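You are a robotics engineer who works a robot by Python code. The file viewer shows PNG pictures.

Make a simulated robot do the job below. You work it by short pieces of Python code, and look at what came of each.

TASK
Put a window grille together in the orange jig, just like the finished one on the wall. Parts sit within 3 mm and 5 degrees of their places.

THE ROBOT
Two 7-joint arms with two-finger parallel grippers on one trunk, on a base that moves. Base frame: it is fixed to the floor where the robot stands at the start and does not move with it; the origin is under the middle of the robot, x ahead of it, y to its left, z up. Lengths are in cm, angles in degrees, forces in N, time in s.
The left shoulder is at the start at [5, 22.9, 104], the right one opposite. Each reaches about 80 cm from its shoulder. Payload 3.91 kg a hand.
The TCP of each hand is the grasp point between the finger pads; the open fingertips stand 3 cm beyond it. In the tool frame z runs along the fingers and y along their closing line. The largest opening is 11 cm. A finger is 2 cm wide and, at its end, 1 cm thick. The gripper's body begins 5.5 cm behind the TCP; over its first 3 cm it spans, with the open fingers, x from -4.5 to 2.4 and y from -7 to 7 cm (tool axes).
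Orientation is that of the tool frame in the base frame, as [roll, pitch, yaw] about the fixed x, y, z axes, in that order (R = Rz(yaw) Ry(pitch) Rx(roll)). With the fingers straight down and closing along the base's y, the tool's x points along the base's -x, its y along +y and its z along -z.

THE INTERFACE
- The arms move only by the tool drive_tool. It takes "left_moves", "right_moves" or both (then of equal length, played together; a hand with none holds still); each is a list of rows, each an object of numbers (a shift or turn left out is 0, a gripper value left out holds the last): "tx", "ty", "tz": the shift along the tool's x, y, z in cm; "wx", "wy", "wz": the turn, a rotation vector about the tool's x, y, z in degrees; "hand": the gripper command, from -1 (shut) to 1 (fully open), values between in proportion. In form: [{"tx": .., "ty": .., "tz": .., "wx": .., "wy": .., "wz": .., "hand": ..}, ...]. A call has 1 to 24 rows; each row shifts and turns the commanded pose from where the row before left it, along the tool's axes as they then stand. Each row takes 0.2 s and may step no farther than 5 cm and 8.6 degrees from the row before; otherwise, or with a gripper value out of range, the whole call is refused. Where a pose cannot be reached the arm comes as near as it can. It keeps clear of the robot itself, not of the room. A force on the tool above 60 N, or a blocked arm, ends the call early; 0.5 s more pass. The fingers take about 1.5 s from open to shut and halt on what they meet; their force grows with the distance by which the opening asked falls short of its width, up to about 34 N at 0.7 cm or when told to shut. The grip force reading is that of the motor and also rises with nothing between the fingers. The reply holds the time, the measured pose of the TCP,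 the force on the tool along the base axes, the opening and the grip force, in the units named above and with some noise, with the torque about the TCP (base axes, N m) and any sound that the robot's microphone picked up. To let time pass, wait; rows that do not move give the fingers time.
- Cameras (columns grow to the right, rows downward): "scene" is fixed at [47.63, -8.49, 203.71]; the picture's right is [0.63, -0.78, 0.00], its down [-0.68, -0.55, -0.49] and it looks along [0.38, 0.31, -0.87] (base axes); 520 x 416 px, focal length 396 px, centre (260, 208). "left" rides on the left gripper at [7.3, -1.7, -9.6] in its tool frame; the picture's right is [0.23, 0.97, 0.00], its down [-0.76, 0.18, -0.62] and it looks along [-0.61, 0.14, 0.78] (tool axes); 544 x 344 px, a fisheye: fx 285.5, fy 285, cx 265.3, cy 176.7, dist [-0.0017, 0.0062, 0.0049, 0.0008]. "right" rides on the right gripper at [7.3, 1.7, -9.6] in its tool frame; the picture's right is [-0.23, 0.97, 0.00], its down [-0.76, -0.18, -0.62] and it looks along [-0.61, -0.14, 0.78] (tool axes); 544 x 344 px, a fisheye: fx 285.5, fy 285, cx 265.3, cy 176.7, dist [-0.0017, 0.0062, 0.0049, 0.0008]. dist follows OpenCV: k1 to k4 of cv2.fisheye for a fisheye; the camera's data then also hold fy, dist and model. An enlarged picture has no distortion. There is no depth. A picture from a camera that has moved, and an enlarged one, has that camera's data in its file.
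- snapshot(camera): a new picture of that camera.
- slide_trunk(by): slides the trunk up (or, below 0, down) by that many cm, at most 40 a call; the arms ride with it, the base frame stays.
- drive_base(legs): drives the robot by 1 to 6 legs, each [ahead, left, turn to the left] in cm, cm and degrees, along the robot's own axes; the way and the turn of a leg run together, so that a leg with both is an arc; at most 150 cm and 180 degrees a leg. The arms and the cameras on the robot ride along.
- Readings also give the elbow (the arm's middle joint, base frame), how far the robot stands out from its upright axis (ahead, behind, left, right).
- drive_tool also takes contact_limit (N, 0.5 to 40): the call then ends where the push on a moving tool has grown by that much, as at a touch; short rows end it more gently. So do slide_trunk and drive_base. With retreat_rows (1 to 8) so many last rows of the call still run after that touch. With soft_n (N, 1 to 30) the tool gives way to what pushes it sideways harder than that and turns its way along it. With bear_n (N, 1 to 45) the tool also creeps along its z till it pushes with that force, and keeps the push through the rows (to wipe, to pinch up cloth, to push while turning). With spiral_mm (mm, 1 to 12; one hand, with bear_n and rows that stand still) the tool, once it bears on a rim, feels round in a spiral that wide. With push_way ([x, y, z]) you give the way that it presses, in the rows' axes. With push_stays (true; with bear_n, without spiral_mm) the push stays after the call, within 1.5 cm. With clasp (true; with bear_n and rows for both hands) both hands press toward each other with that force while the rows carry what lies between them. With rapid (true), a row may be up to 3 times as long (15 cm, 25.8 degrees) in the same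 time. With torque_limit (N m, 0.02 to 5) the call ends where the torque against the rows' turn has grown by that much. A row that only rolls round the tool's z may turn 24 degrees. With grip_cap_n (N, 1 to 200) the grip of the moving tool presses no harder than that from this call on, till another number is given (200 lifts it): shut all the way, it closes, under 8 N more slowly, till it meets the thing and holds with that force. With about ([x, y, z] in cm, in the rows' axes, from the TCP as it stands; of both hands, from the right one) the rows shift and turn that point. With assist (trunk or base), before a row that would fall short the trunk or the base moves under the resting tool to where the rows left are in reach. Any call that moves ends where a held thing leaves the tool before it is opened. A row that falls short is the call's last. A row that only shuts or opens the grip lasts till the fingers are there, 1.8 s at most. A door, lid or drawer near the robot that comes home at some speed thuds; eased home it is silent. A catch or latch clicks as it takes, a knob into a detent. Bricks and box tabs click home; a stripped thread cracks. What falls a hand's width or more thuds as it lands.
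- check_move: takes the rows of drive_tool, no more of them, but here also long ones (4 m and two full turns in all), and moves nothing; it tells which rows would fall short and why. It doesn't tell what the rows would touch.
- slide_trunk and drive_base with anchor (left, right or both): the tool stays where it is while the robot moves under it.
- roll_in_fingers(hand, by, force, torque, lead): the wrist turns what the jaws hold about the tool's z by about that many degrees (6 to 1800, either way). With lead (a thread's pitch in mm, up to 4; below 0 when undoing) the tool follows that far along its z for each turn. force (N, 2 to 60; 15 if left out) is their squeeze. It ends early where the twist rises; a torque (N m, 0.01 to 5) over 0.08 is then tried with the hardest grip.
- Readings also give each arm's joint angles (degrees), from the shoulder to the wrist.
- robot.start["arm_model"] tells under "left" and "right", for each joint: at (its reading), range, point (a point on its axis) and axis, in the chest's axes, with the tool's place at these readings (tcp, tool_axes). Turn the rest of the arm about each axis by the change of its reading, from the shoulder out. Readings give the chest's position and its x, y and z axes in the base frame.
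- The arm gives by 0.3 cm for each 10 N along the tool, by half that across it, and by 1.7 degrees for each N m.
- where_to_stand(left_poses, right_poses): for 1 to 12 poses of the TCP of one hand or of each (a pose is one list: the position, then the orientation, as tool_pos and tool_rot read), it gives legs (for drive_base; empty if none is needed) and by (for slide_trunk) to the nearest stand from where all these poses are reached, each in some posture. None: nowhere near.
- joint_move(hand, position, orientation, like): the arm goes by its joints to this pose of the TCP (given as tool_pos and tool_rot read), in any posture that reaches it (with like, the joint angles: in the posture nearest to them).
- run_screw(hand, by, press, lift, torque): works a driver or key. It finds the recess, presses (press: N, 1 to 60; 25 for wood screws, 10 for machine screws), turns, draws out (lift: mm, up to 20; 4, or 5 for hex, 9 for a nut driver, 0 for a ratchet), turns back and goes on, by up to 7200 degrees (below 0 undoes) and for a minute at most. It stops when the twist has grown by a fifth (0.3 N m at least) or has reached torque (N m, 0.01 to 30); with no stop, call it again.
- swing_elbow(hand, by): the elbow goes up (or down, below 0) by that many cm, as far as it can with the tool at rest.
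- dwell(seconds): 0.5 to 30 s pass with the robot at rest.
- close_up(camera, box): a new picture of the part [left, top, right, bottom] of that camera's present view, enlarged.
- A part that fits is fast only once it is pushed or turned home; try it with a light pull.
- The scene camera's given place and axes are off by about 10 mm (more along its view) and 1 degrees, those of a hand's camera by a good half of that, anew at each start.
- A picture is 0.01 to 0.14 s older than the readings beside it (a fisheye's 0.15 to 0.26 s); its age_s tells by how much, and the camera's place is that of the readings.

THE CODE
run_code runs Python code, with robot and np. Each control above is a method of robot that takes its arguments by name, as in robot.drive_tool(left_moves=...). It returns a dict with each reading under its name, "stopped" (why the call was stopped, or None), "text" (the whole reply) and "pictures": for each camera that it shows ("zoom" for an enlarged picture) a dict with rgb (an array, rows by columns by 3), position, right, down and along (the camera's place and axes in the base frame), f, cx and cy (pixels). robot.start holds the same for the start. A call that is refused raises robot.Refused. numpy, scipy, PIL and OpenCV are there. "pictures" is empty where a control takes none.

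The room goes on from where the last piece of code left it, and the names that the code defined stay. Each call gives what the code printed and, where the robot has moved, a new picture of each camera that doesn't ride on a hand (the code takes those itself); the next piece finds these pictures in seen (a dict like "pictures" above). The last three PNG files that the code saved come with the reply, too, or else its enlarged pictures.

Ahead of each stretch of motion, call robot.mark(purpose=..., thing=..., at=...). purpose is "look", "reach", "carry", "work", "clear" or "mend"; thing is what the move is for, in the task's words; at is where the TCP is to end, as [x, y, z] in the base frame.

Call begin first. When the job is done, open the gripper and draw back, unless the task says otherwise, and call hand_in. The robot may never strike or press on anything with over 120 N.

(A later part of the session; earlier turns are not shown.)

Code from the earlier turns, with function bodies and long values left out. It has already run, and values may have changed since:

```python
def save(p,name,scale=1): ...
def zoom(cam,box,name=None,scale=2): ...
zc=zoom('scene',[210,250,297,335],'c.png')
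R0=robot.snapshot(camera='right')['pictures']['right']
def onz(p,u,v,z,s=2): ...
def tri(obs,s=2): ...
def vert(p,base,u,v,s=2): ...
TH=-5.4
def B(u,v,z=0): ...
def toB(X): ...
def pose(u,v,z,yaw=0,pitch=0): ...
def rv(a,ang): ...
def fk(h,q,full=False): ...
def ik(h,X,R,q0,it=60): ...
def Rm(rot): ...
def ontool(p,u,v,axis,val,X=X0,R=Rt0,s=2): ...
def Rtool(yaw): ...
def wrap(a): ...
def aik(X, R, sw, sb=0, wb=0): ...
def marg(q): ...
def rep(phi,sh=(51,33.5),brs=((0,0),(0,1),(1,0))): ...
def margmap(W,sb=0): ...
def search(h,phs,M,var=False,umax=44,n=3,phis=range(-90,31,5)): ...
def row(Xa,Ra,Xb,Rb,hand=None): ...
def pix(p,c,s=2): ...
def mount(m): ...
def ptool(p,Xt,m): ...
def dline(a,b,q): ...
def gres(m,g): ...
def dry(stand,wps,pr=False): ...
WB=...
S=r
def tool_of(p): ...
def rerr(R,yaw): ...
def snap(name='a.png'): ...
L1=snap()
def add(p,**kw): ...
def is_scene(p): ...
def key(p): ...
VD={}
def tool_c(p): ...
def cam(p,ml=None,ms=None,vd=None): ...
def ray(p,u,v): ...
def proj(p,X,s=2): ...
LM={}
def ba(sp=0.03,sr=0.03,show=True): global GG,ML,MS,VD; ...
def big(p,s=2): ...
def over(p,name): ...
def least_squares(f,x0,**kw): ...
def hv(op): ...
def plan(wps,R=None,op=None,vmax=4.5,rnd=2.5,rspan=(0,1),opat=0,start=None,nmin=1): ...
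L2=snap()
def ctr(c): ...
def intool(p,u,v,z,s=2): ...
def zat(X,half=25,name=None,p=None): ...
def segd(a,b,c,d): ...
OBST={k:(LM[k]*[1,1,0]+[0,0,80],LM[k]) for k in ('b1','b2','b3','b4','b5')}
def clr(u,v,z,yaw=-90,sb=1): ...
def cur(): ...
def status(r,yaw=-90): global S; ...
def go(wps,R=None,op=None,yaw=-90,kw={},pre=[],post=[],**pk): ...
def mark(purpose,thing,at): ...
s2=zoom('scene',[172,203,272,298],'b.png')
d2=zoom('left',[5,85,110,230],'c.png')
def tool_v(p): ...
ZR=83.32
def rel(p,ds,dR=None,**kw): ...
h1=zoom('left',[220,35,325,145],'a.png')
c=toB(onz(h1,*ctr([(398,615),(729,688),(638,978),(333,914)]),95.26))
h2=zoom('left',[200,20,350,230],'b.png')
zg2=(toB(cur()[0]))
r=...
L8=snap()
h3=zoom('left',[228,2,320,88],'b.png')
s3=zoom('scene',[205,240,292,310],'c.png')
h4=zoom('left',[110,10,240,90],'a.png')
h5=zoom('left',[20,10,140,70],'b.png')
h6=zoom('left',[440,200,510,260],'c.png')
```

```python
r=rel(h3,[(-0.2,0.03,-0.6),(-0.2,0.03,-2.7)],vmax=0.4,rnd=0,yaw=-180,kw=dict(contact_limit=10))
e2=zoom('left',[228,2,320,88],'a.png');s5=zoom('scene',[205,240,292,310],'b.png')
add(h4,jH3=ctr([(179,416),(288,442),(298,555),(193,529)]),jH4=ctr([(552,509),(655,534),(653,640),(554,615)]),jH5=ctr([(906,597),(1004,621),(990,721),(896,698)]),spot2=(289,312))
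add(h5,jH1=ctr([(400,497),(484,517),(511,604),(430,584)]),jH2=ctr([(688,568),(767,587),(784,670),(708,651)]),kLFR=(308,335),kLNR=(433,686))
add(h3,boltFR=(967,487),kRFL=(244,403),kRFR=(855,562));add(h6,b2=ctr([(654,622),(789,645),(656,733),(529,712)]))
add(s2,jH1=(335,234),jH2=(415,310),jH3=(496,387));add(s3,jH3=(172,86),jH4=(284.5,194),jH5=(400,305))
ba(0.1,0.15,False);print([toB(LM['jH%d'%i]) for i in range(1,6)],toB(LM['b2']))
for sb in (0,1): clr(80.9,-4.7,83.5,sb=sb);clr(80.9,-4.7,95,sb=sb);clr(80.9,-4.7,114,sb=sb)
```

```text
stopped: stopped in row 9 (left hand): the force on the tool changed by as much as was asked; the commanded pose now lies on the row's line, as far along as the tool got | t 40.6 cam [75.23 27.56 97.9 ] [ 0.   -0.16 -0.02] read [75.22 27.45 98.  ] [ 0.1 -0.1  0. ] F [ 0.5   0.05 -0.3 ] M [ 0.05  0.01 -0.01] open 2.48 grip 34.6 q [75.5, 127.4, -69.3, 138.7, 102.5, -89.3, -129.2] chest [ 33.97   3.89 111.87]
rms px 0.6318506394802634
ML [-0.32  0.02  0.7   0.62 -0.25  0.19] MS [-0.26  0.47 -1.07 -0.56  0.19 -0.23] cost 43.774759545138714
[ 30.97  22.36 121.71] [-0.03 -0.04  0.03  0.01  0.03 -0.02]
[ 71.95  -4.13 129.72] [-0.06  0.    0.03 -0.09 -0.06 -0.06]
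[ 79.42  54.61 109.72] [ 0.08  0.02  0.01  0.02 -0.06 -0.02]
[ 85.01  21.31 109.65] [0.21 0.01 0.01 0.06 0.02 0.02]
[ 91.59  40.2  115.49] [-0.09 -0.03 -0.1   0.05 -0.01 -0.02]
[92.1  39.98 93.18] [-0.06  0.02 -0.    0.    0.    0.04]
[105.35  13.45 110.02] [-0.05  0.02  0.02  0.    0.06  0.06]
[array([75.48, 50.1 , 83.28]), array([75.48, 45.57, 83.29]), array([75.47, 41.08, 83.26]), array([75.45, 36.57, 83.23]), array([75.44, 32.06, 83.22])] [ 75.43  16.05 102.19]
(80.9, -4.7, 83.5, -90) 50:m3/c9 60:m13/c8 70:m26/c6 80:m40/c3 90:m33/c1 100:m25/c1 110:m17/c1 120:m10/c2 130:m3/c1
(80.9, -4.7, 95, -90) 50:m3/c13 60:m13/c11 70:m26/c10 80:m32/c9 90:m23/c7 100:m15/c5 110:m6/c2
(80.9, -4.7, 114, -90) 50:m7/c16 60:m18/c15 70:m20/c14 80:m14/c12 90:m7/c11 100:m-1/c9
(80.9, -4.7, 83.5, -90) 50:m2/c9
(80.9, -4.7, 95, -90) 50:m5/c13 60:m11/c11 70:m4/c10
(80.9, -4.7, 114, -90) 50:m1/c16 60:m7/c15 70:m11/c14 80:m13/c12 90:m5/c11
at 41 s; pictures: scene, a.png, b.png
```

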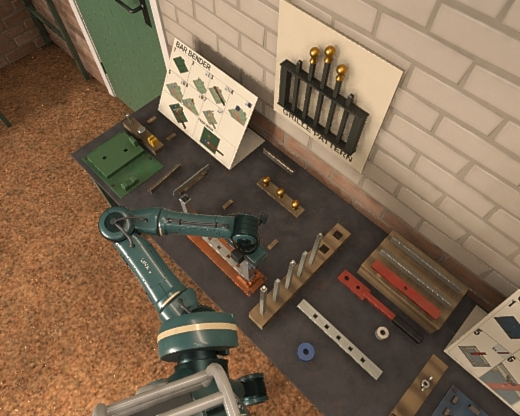

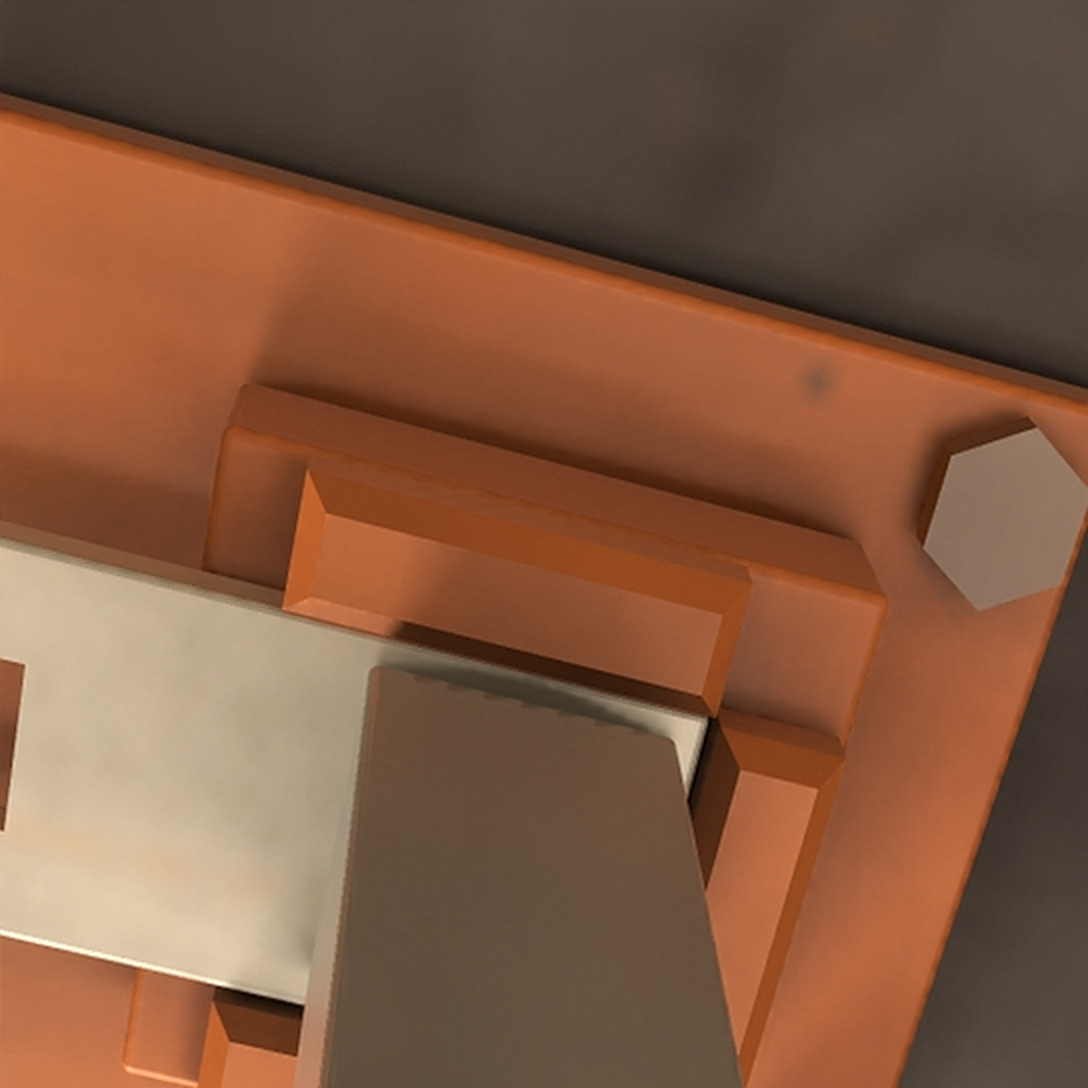

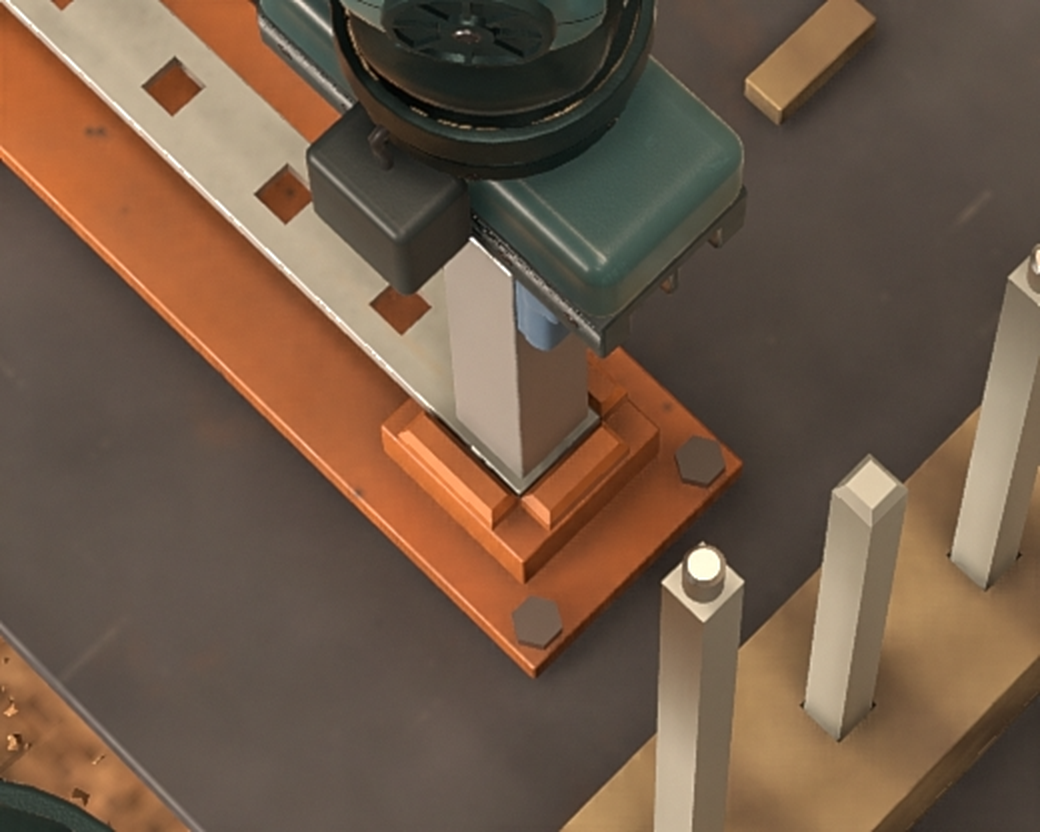

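```python
X,e=tri([(h6,147,371),(d2,172,780)]);print('box corner',toB(X),e)
def swivel(q):
    pts=fk('left',q,True)[2];a=pts[5]-pts[1];a/=np.linalg.norm(a);up=np.array([0,0,1.])-a*a[2];up/=np.linalg.norm(up);e=pts[3]-pts[1]
    return round(np.degrees(np.arctan2(e@np.cross(up,a),e@up)))
print([swivel(q) for q in ([52.3,111.3,-85.8,93.7,102.6,-58.7,-72.8],[55.3,136.7,-94.6,123.4,96.7,-52.4,-69.0],[68.0,62.8,-50.5,65.2,72.3,-103.5,-55.1],[62.0,75.1,-51.7,89.1,82.7,-100.8,-131.1],S['left_joint angles'])])
def clrs(st,u,v,z,yaw=-90):
    A=rv([0,0,1],TH+st[2]);C=B(st[0],st[1],st[3]);out=[]
    for sw in range(30,121,10):
        qs=[aik(A.T@(B(u,v,z)-C),A.T@Rtool(yaw),sw,sb,0) for sb in (0,1)];ms=[marg(q) for q in qs]
        if max(ms)>-1:
            pts=fk('left',qs[0],True)[2]@A.T+C
            out.append(f"{sw}:{ms[0]:.0f}|{ms[1]:.0f}/c{min(min(segd(pts[1],pts[3],*o),segd(pts[3],pts[5],*o)) for o in OBST.values()):.0f}")
    print(st,(u,v,z),' '.join(out))
def dry(stand,wps,start=None):
    u,v,phi,h=stand;Rb=rv([0,0,1],TH+phi);base=B(u,v,h);C=np.array(S['chest position']);A=np.array(S['chest axes']).T
    X,R=cur();rows=[]
    for w in wps:
        Xn=C+A@Rb.T@(B(*w[:3])-base);Rn=A@Rb.T@Rtool(w[3] if len(w)>3 else -90);rows.append(row(X,R,Xn,Rn));X,R=Xn,Rn
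    t=robot.check_move(left_moves=rows)['text']
    return 'ok' if 'every row' in t else t[28:].split(';')[0].replace(' (1 is at the shoulder)','')
for st in [(24,4,-38,116),(24,4,-38,126),(14,-4,-38,120),(16,-14,-38,118),(16,-20,-38,116),(20,-10,-38,126),(26,-16,-15,124),(30,-14,0,126)]:
    clrs(st,80.9,-4.7,83.5);print('    ',dry(st,[(85,0,112),(80.9,-4.7,100),(80.9,-4.7,83.5),(80.9,-4.7,114),(75.5,41,114),(75.5,41,100.5)]))
```

```text
box corner [ 49.96 -23.45  71.29] [1.3, 1.3]
[58, 53, 112, 103, 85]
(24, 4, -38, 116) (80.9, -4.7, 83.5) 50:7|-9/c10 60:18|-16/c8 70:31|-23/c6 80:44|-33/c5 90:37|-43/c4 100:30|-52/c3 110:24|-61/c3 120:18|-68/c1
     row 5, 6 (row 5: joint 1, 6 at its end
(24, 4, -38, 126) (80.9, -4.7, 83.5) 40:1|-22/c14 50:11|-26/c12 60:22|-32/c10 70:35|-38/c8 80:48|-46/c6 90:46|-54/c4 100:41|-62/c2 110:35|-69/c1 120:30|-75/c1
     ok
(14, -4, -38, 120) (80.9, -4.7, 83.5) 40:0|-17/c12 50:12|-21/c10 60:24|-27/c9 70:38|-34/c7 80:46|-41/c6 90:41|-49/c6 100:36|-57/c7 110:31|-63/c7 120:26|-68/c8
     ok
(16, -14, -38, 118) (80.9, -4.7, 83.5) 30:-21|-0/c16 50:1|-8/c12 60:16|-17/c10 70:36|-30/c8 80:45|-46/c7 90:39|-62/c7 100:33|-74/c8 110:27|-82/c9 120:21|-87/c10
     ok
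(16, -20, -38, 116) (80.9, -4.7, 83.5) 30:-30|9/c17 40:-21|8/c15 50:-10|3/c13 60:7|-6/c11 70:32|-24/c10 80:44|-51/c9 90:37|-74/c9 100:31|-88/c10 110:24|-94/c11 120:19|-97/c12
     row 5, 6 (row 5: joint 4 at its end
(20, -10, -38, 126) (80.9, -4.7, 83.5) 50:11|-26/c13 60:26|-34/c10 70:43|-45/c8 80:52|-58/c6 90:46|-70/c5 100:40|-80/c5 110:35|-87/c6 120:30|-92/c7
     ok
(26, -16, -15, 124) (80.9, -4.7, 83.5) 40:0|-18/c14 50:10|-23/c12 60:21|-28/c10 70:33|-35/c8 80:45|-42/c6 90:44|-50/c5 100:38|-58/c5 110:33|-66/c6 120:28|-72/c8
     ok
(30, -14, 0, 126) (80.9, -4.7, 83.5) 40:2|-29/c14 50:11|-28/c12 60:20|-32/c10 70:30|-36/c8 80:39|-41/c7 90:40|-47/c6 100:41|-53/c6 110:36|-58/c7 120:32|-63/c8
     ok
at 41 s; pictures: scene
```

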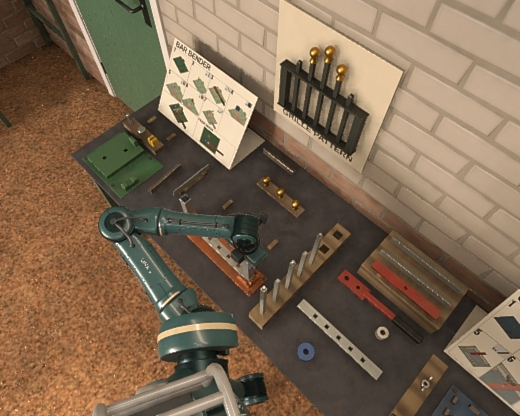

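```python
R1=robot.snapshot(camera='right')['pictures']['right'];save(R1,'a.png',2)
X,e=tri([(R0,115,92),(L1,105,103)]);print(toB(X),e)
for z in (0,30,50,70,90): print(z,toB(onz(h6,147,371,z)),toB(onz(d2,172,780,z)),toB(onz(L8,1017,688,z)),toB(onz(L8,845,490,z)),toB(onz(L2,92,415,z)),toB(onz(R0,115,92,z)),toB(onz(L1,105,103,z)))
```

```text
[  41.18 -106.78    2.94] [0.29, 0.29]
0 [  -8.84 -116.82    0.  ] [ -55.14 -116.5     0.  ] [-434.02 -791.14    0.  ] [ -37.42 -110.77    0.  ] [ -45.75 -109.61    0.  ] [  41.19 -108.94    0.  ] [  40.41 -109.72    0.  ]
30 [ 16.31 -76.61  30.  ] [-11.6  -78.23  30.  ] [-291.79 -565.26   30.  ] [ -4.4  -72.23  30.  ] [-10.94 -68.31  30.  ] [ 41.01 -82.98  30.  ] [ 47.8  -83.63  30.  ]
50 [ 33.08 -49.8   50.  ] [ 17.44 -52.71  50.  ] [-196.98 -414.67   50.  ] [ 17.62 -46.53  50.  ] [ 12.26 -40.79  50.  ] [ 40.9  -65.67  50.  ] [ 52.74 -66.24  50.  ]
70 [ 49.86 -23.    70.  ] [ 46.47 -27.19  70.  ] [-102.16 -264.08   70.  ] [ 39.64 -20.83  70.  ] [ 35.47 -13.26  70.  ] [ 40.78 -48.36  70.  ] [ 57.67 -48.85  70.  ]
90 [66.63  3.81 90.  ] [75.5  -1.68 90.  ] [  -7.34 -113.49   90.  ] [61.66  4.86 90.  ] [58.67 14.27 90.  ] [ 40.66 -31.05  90.  ] [ 62.6  -31.45  90.  ]
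at 41 s; pictures: a.png
```

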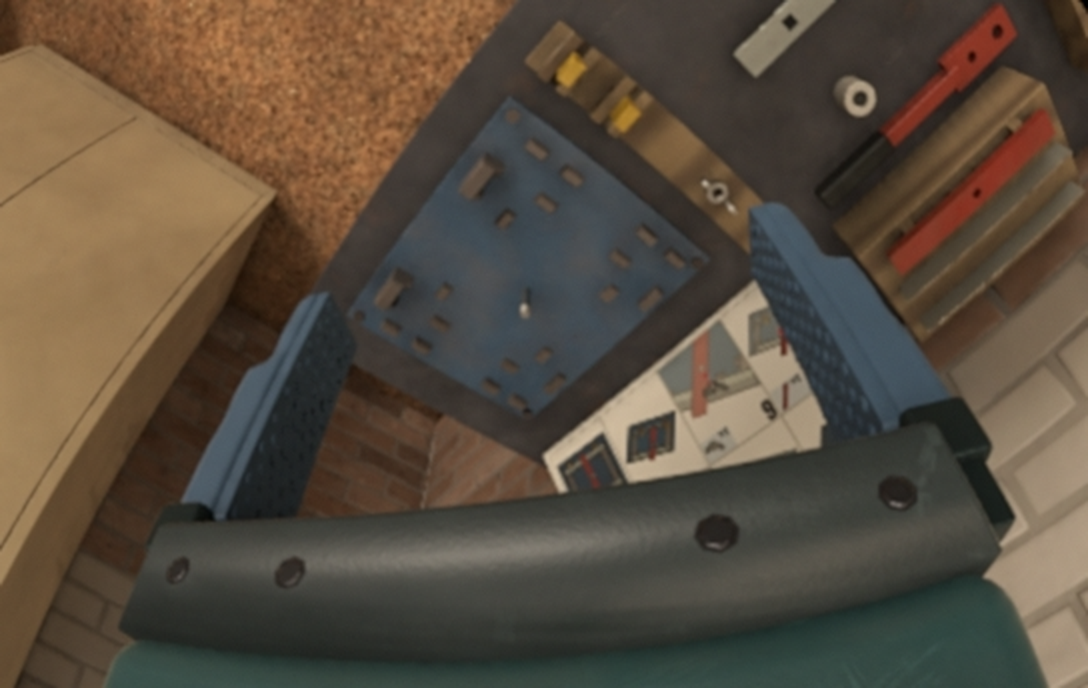

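```python
print(dry((34,3.9,-38,112),[(75.3,27.5,104,-180),(84,31,115,-90)]))
for st in [(28,-31,-38,112),(26,-30,-38,112),(26,-30,-38,116),(24,-28,-38,116)]:
    clrs(st,80.9,-4.7,83.5);print('    ',dry(st,[(84,-2,112),(80.9,-4.7,100),(80.9,-4.7,83.5),(80.9,-4.7,116)]))
for st in [(24,4,-38,116),(22,4,-38,116),(22,6,-38,116),(22,4,-38,120),(20,0,-38,120),(20,4,-38,124)]:
    print(st,dry(st,[(80,30,116),(75.5,41,105),(75.5,41,100.5)]+WB))
```

```text
ok
(28, -31, -38, 112) (80.9, -4.7, 83.5) 30:-2|24/c18 40:-110|30/c16 50:-95|35/c14 60:-74|38/c12 70:-48|39/c10 80:-22|38/c10 90:-2|24/c10 100:14|16/c11 110:17|12/c12 120:10|10/c13
     ok
(26, -30, -38, 112) (80.9, -4.7, 83.5) 30:4|25/c18 40:-6|31/c16 50:-103|36/c13 60:-83|41/c11 70:-53|43/c10 80:-21|37/c10 90:3|20/c10 100:19|11/c11 110:17|7/c12 120:10|5/c13
     ok
(26, -30, -38, 116) (80.9, -4.7, 83.5) 30:1|30/c18 40:1|36/c16 50:-107|42/c14 60:-78|46/c12 70:-37|42/c10 80:-5|17/c10 90:13|6/c10 100:25|2/c11 110:22|0/c12 120:15|1/c14
     ok
(24, -28, -38, 116) (80.9, -4.7, 83.5) 30:-8|28/c18 40:-7|35/c16 50:-3|42/c13 60:-103|48/c11 70:-44|50/c10 80:5|7/c9 90:24|-5/c10 100:29|-8/c11 110:22|-8/c12 120:15|-6/c13
     ok
(24, 4, -38, 116) ok
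(22, 4, -38, 116) ok
(22, 6, -38, 116) ok
(22, 4, -38, 120) ok
(20, 0, -38, 120) ok
(20, 4, -38, 124) ok
at 41 s; pictures: scene
```

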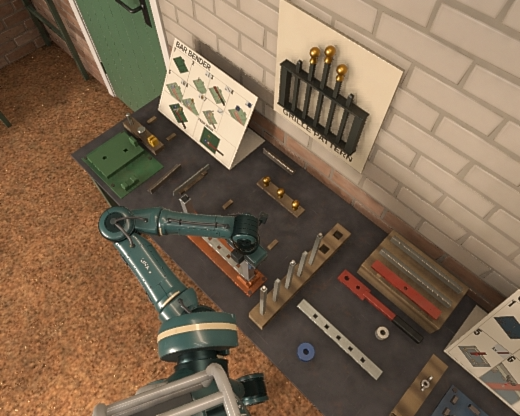

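```python
mark('clear','second post',(75.3,27.55,97.9))
r=robot.drive_tool(left_moves=[{'hand':hv(4.6)}]);status(r,-180)
mark('reach','top rail of the grille',(80.85,-4.67,83.5))
r=go([(75.3,27.55,106),(85,29,115)],Rtool(-90),rnd=2,rspan=(0.22,1))
print('elbow',toB(S['left_elbow']))
L9=snap();s6=zoom('scene',[160,180,280,300],'b.png')
```

```text
stopped: None | t 41.1 cam [75.39 27.51 97.97] [ 0.11 -0.17  0.01] read [75.38 27.33 98.07] [ 0.1 -0.1  0. ] F [-0.64 -0.66 -0.1 ] M [ 0.02  0.   -0.01] open 4.57 grip 0.1 q [75.4, 127.1, -69.2, 138.6, 102.5, -89.3, -129.0] chest [ 33.97   3.89 111.88]
   {'left_mean force': [-0.27, 0.16, -0.05], 'right_mean force': [-0.08, 0.06, -0.27]}
stopped: None | t 44.8 cam [ 84.96  29.15 114.92] [-0.13  0.39 -0.24] read [ 84.89  29.17 114.98] [-0.2  0.3 -0.2] F [ 0.69  0.17 -0.2 ] M [ 0.02 -0.01  0.03] open 4.57 grip 0.0 q [36.5, 127.6, -23.4, 103.3, 123.9, -100.1, -55.4] chest [ 33.97   3.89 111.91]
elbow [ 59.85  44.64 127.74]
at 45 s; pictures: scene, a.png, b.png
```

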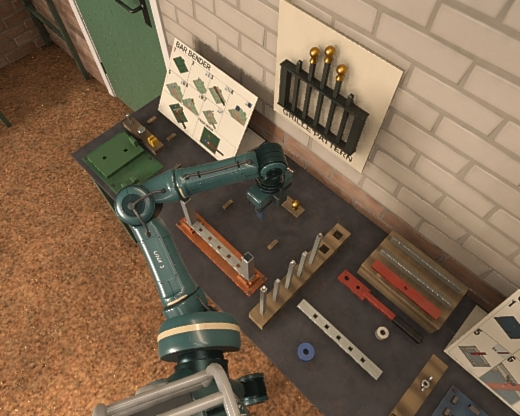

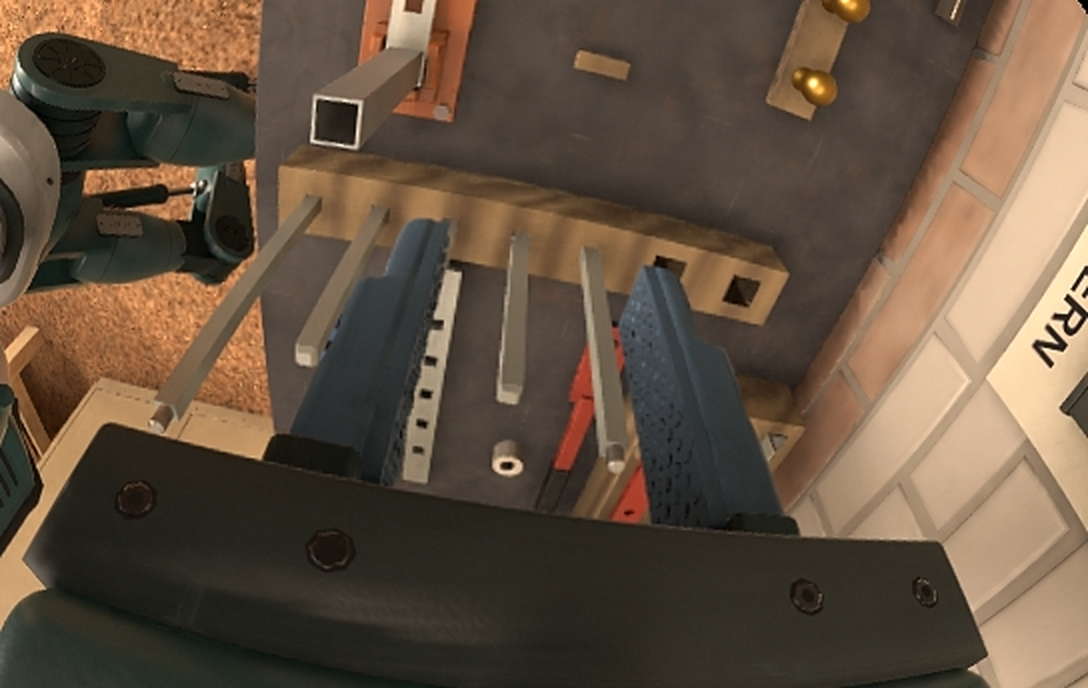

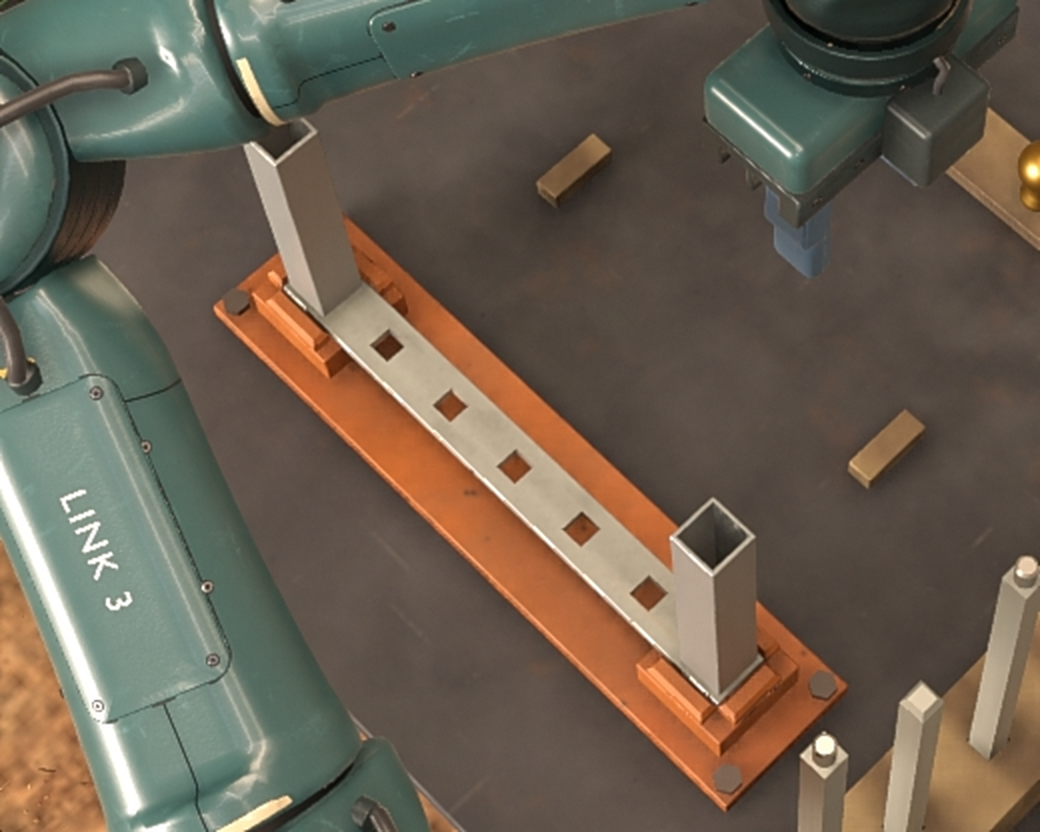

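```python
for z in (0,20,40):print(toB(onz(L9,35,328,z)),toB(onz(L9,100,378,z)))
i1=zoom('left',[145,0,245,80],'a.png');i2=zoom('left',[65,160,170,225],'b.png');i3=zoom('left',[240,180,325,245],'c.png')
```

```text
[-77.04 -92.23   0.  ] [ -49.27 -109.89    0.  ]
[-51.12 -71.49  20.  ] [-27.84 -86.3   20.  ]
[-25.21 -50.75  40.  ] [ -6.42 -62.71  40.  ]
at 45 s; pictures: a.png, b.png, c.png
```

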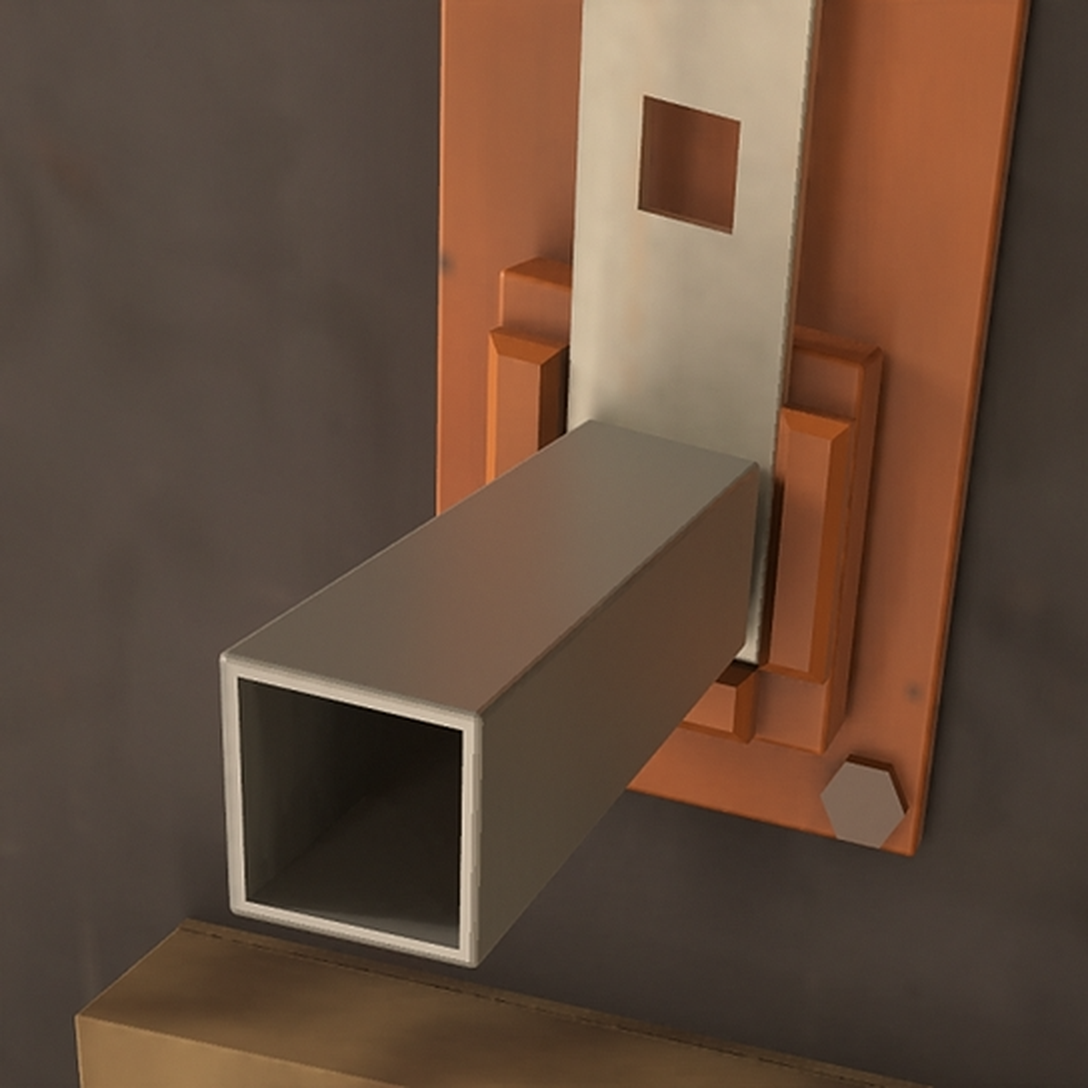

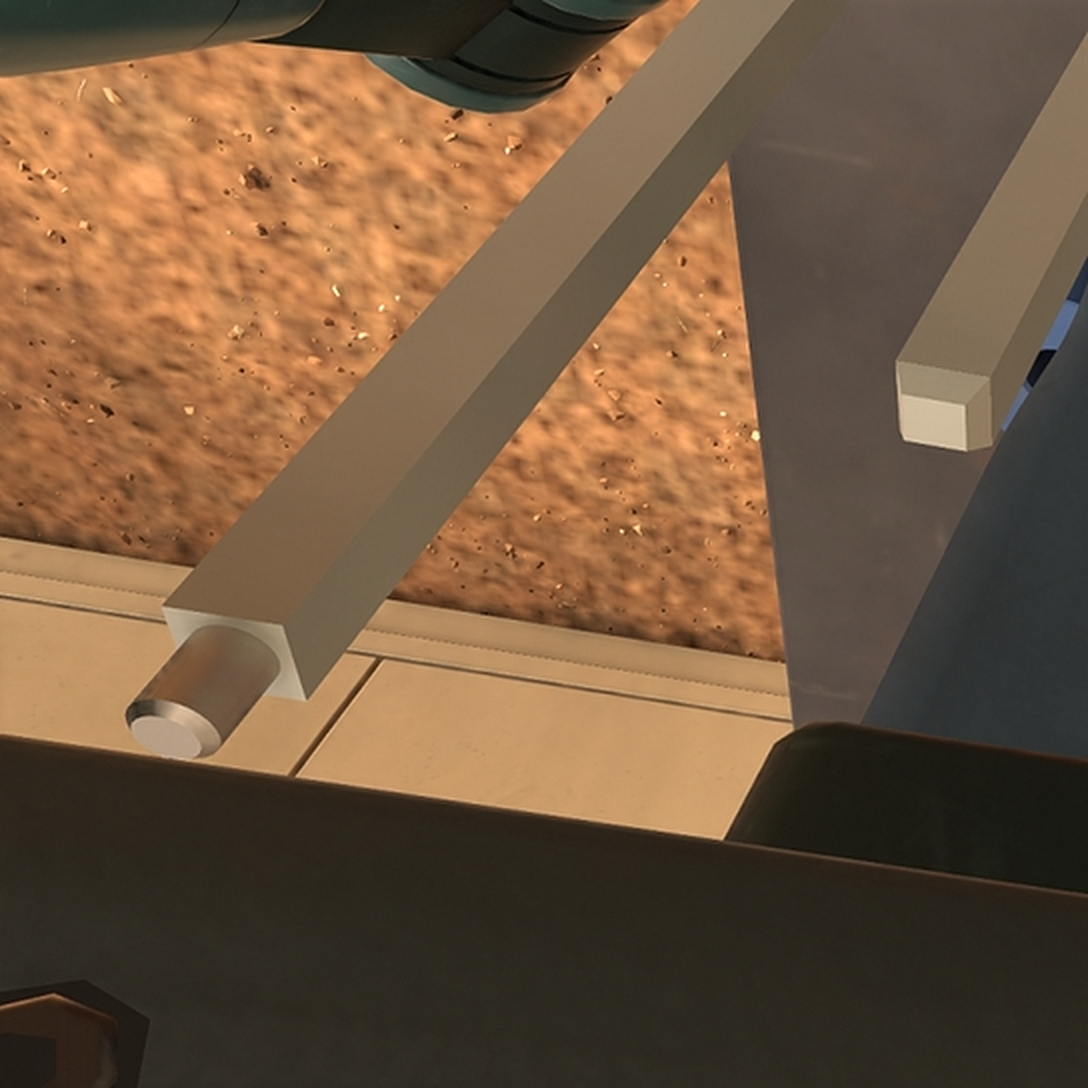

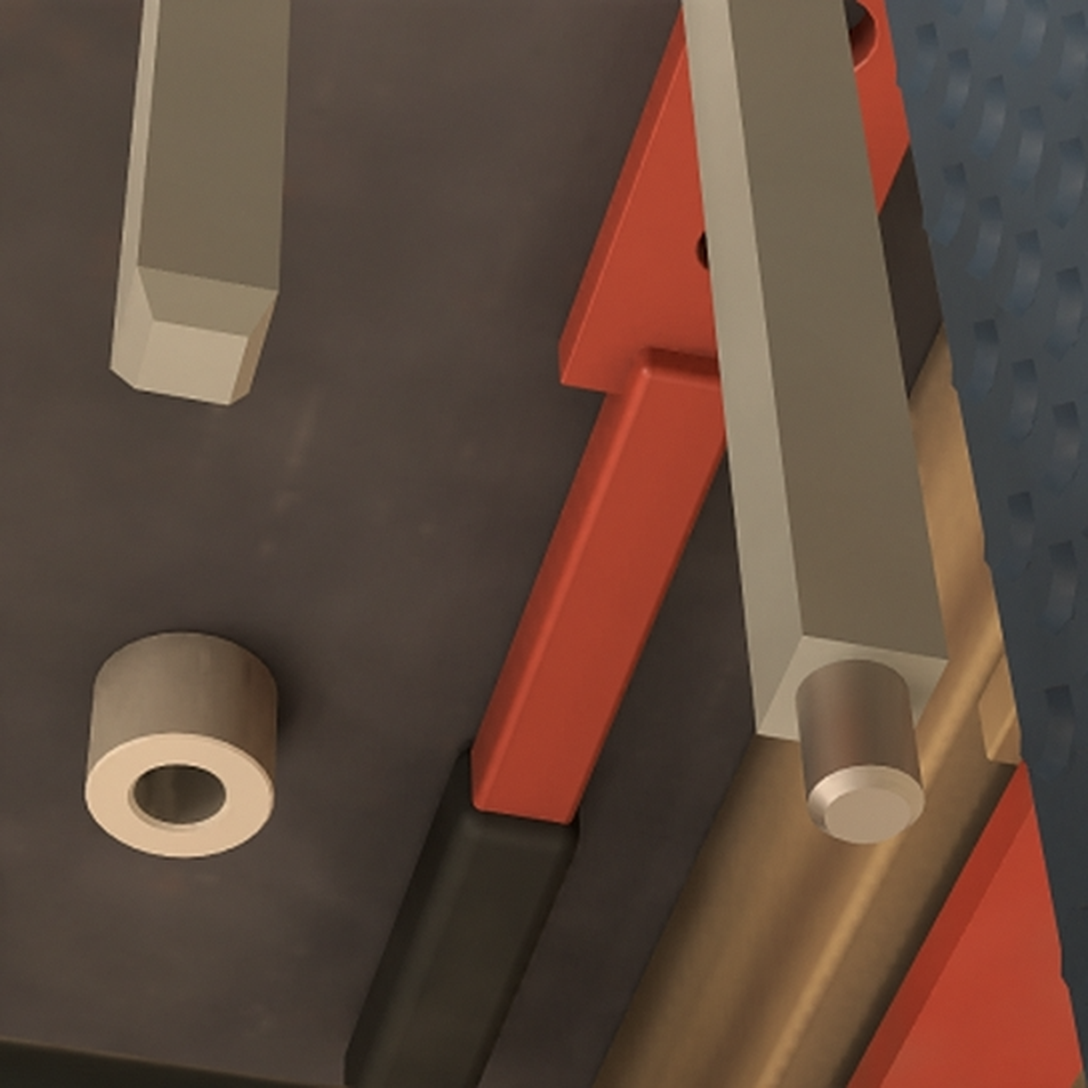

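```python
add(i1,jH5=ctr([(644,95),(741,120),(733,234),(638,208)]),boltFR=(862,806),kRFL=(864,365),kRFR=(826,753),pR=ctr([(239,677),(463,729),(459,949),(247,901)]),rackNL=(76,1016))
add(s6,pR=ctr([(670,536),(713,497),(756,536),(713,573)]))
add(i2,b1=(166,737),b2=ctr([(899,392),(965,404),(968,452),(903,441)]),b1NL=(163,606),b1FR=(306,700));add(zc,b1NL=(588,380),b1FR=(656,380))
add(i3,b4=ctr([(153,319),(251,337),(230,405),(135,388)]),b5=(867,815),b5NL=(803,635),b5NR=(758,734),white=(179,794))
ba(0.1,0.15,False);print({k:toB(LM[k]) for k in ('pR','b1','b1NL','b1FR','b2','b3','b4','b5','b5NL','b5NR','jH1','jH3','jH5','trH1','trH3','trH5')})
print('pL',[toB(onz(s6,*q,LM['pR'][2])) for q in [(274,167),(318,133)]])
def step(u,v):
    C=np.array(S['chest position']);A=np.array(S['chest axes']).T;d=A.T@(B(u,v,C[2])-C)
    r=robot.drive_base(legs=[[float(d[0]),float(d[1]),0]]);status(r);print('elbow',toB(r['left_elbow']));return r
r=step(26,-30)
L10=snap();s7=zoom('scene',[165,180,275,300],'b.png')
```

```text
rms px 0.6794441535961413
ML [-0.32  0.02  0.7   0.6  -0.26  0.17] MS [-0.36  0.58 -1.01 -0.61  0.15 -0.25] cost 53.184028654658405
[ 30.97  22.36 121.71] [-0.04 -0.05  0.03  0.02  0.03 -0.04]
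[ 71.95  -4.13 129.72] [-0.06  0.    0.03 -0.1  -0.05 -0.06]
[ 79.42  54.61 109.72] [ 0.07  0.02  0.02  0.02 -0.06 -0.02]
[ 85.01  21.31 109.65] [0.22 0.02 0.05 0.01 0.04 0.02]
[ 86.42  28.47 124.51] [-0.   -0.04 -0.06 -0.01 -0.02  0.02]
[ 91.59  40.2  115.49] [-0.1  -0.02 -0.08  0.05 -0.02 -0.03]
[92.1  39.98 93.18] [-0.06  0.03 -0.    0.    0.    0.03]
[105.35  13.45 110.02] [-0.03  0.04  0.02  0.01  0.04  0.06]
{'pR': array([75.51, 27.5 , 98.32]), 'b1': array([ 69.91,  15.99, 108.9 ]), 'b1NL': array([ 69.36,  16.61, 107.73]), 'b1FR': array([ 70.53,  15.41, 107.72]), 'b2': array([ 75.42,  16.03, 102.23]), 'b3': array([ 80.89,  16.  , 105.7 ]), 'b4': array([ 86.42,  16.01, 102.22]), 'b5': array([ 91.9 ,  15.99, 105.89]), 'b5NL': array([ 91.3,  16.6, 104.7]), 'b5NR': array([ 91.31,  15.4 , 104.7 ]), 'jH1': array([75.48, 50.1 , 83.29]), 'jH3': array([75.46, 41.08, 83.27]), 'jH5': array([75.44, 32.05, 83.25]), 'trH1': array([80.88,  4.27, 81.7 ]), 'trH3': array([80.87, -4.72, 81.74]), 'trH5': array([ 80.87, -13.71,  81.73])}
pL [array([74.21, 53.29, 98.32]), array([76.68, 53.23, 98.32])]
stopped: None | t 48.4 cam [ 76.87  -5.5  114.86] [-0.19  0.41 -0.38] read [ 76.88  -5.51 115.08] [-0.1  0.3 -0.4] F [ 0.34 -0.37  0.6 ] M [ 0.03 -0.01 -0.02] open 4.57 grip 0.1 q [36.5, 127.5, -23.4, 103.3, 123.8, -100.0, -55.3] chest [ 25.92 -30.47 111.9 ]
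elbow [ 51.94  10.11 127.8 ]
at 48 s; pictures: scene, a.png, b.png
```

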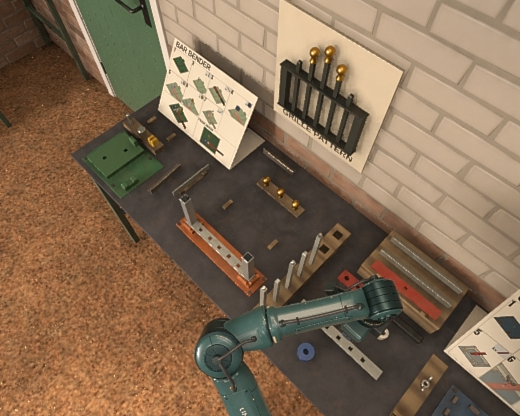

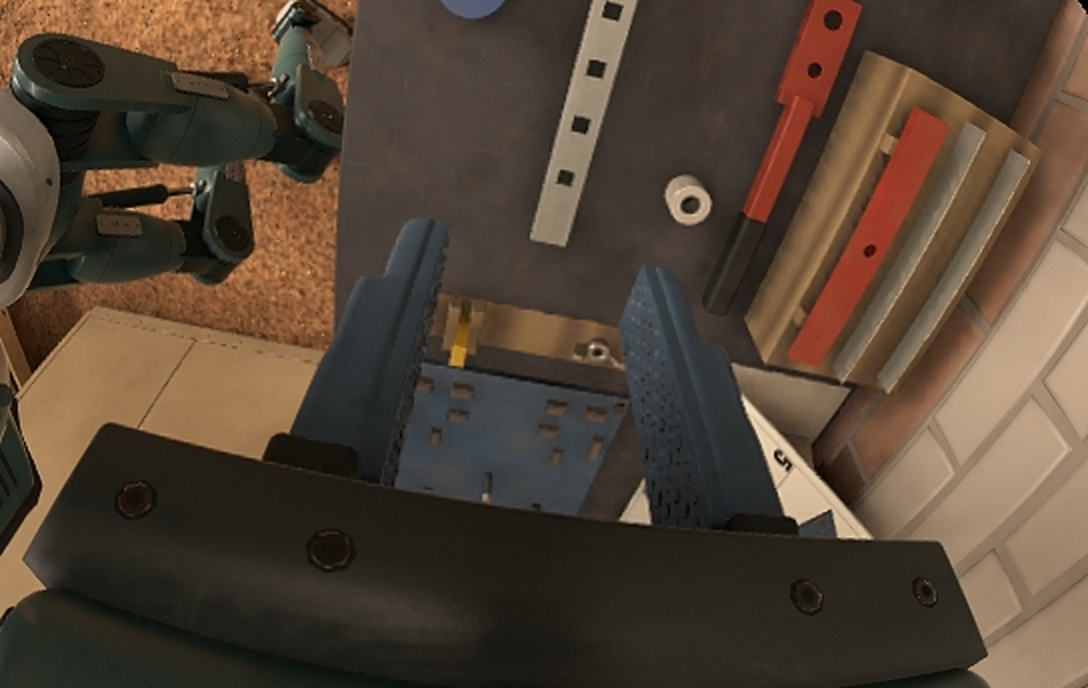

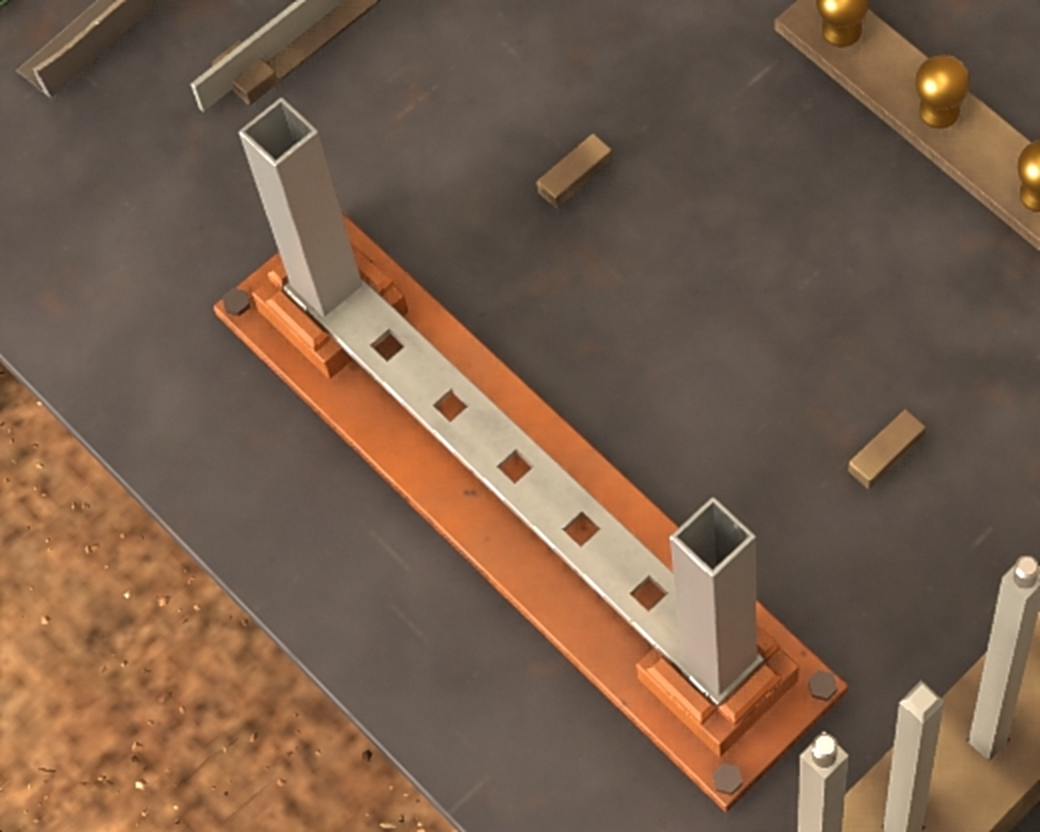

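```python
def armclr():
    C=np.array(S['chest position']);A=np.array(S['chest axes']).T;q=S['left_joint angles'];pts=fk('left',q,True)[2]@A.T+C
    print('swivel',swivel(q),'elbow',toB(pts[3]),{k:round(min(segd(pts[1],pts[3],*o),segd(pts[3],pts[5],*o)),1) for k,o in OBST.items()})
j0=zoom('left',[240,0,370,130])
print('pL',toB(onz(s7,*ctr([(239,131),(282,97),(318,132),(274,167)]),98.3)))
r=go([(80.87,-4.72,100),(80.87,-4.72,88)],Rtool(-90),rnd=3);armclr()
j1=zoom('left',[170,10,380,220],'a.png')
```

```text
pL [75.51 54.54 98.3 ]
stopped: None | t 50.6 cam [80.88 -4.63 87.78] [0.21 0.26 0.1 ] read [80.77 -4.67 88.1 ] [0.1 0.2 0.2] F [ 0.   0.  -0.1] M [-0.01  0.03  0.01] open 4.57 grip 0.0 q [33.4, 110.9, -58.9, 108.6, 100.4, -62.9, -51.3] chest [ 25.93 -30.45 111.95]
swivel 62 elbow [ 58.82  10.44 120.42] {'b1': np.float64(13.2), 'b2': np.float64(18.2), 'b3': np.float64(18.2), 'b4': np.float64(21.6), 'b5': np.float64(23.3)}
at 51 s; pictures: scene, a.png
```

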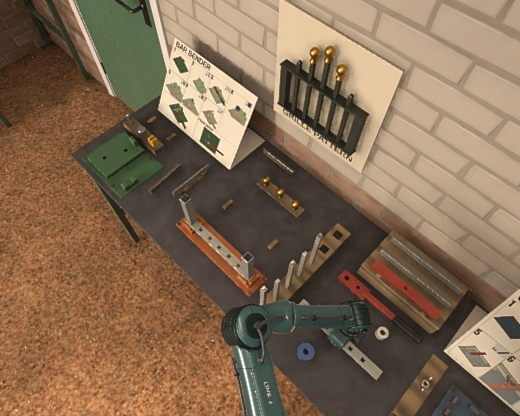

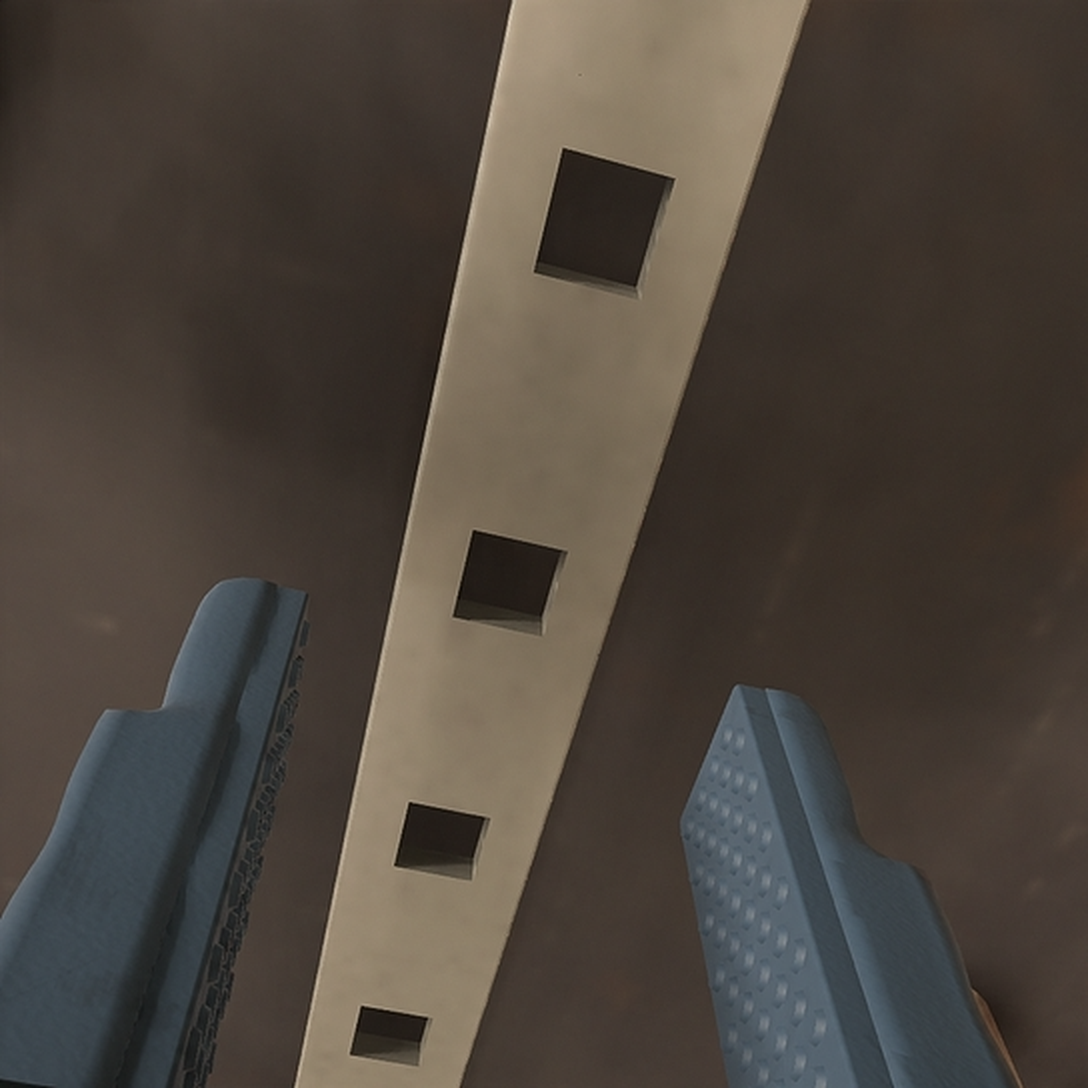

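```python
RB=rv([0,0,1],TH)
def holec(i,h=0.65): return [np.array([a*h,(3-i)*4.5+b*h,0.]) for a,b in ((-1,1),(1,1),(1,-1),(-1,-1))]
def pnp(items,sp=0.15,sr=0.15,store=True):
    # items: (pic, base point, pixel); solves the tool pose correction of that view
    k=key(items[0][0])
    def f(d):
        r=[]
        for p,X,q in items:
            o,R=cam(p,vd={k:d});r+=list((pix(p,(X-o)@R)-q))
        return np.r_[r,d[:3]/sp,d[3:]/sr]
    s=least_squares(f,np.zeros(6))
    if store:VD[k]=s.x
    print('pnp d',toB(s.x[:3]),toB(s.x[3:]),'rms',round(s.fun[:-6].std(),2));return s.x
TRc=B(80.87,-4.72,81.72)
hs={2:[(564,148),(676,178),(640,299),(534,271)],3:[(474,530),(569,551),(542,636),(453,616)],4:[(410,802),(490,817),(472,880),(394,865)],5:[(361,1006),(433,1017),(417,1066),(348,1055)]}
pnp([(j1,TRc+RB@X,q) for i in hs for X,q in zip(holec(i),hs[i])]);X,R=tool_v(j1);print(toB(X),rerr(R,-90))
r=go([(80.87,-4.72,83.5)],Rtool(-90),start=(X,R),vmax=2,post=[{'hand':-1}])
j2=zoom('left',[170,10,380,250],'a.png')
```

```text
pnp d [-0.06  0.05  0.69] [-0.01 -0.04  0.14] rms 0.78
[80.82 -4.57 88.46] [0.19 0.22 0.24]
stopped: None | t 52.4 cam [80.87 -4.88 83.01] [-0.24 -0.24 -0.34] read [81.07 -5.04 83.18] [-0.2 -0.3 -0.3] F [-0.35 -0.54  0.  ] M [-0.02  0.03  0.06] open 3.0 grip 33.7 q [30.7, 106.0, -62.7, 106.5, 95.9, -56.5, -49.7] chest [ 25.92 -30.47 111.94]
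at 52 s; pictures: scene, a.png
```

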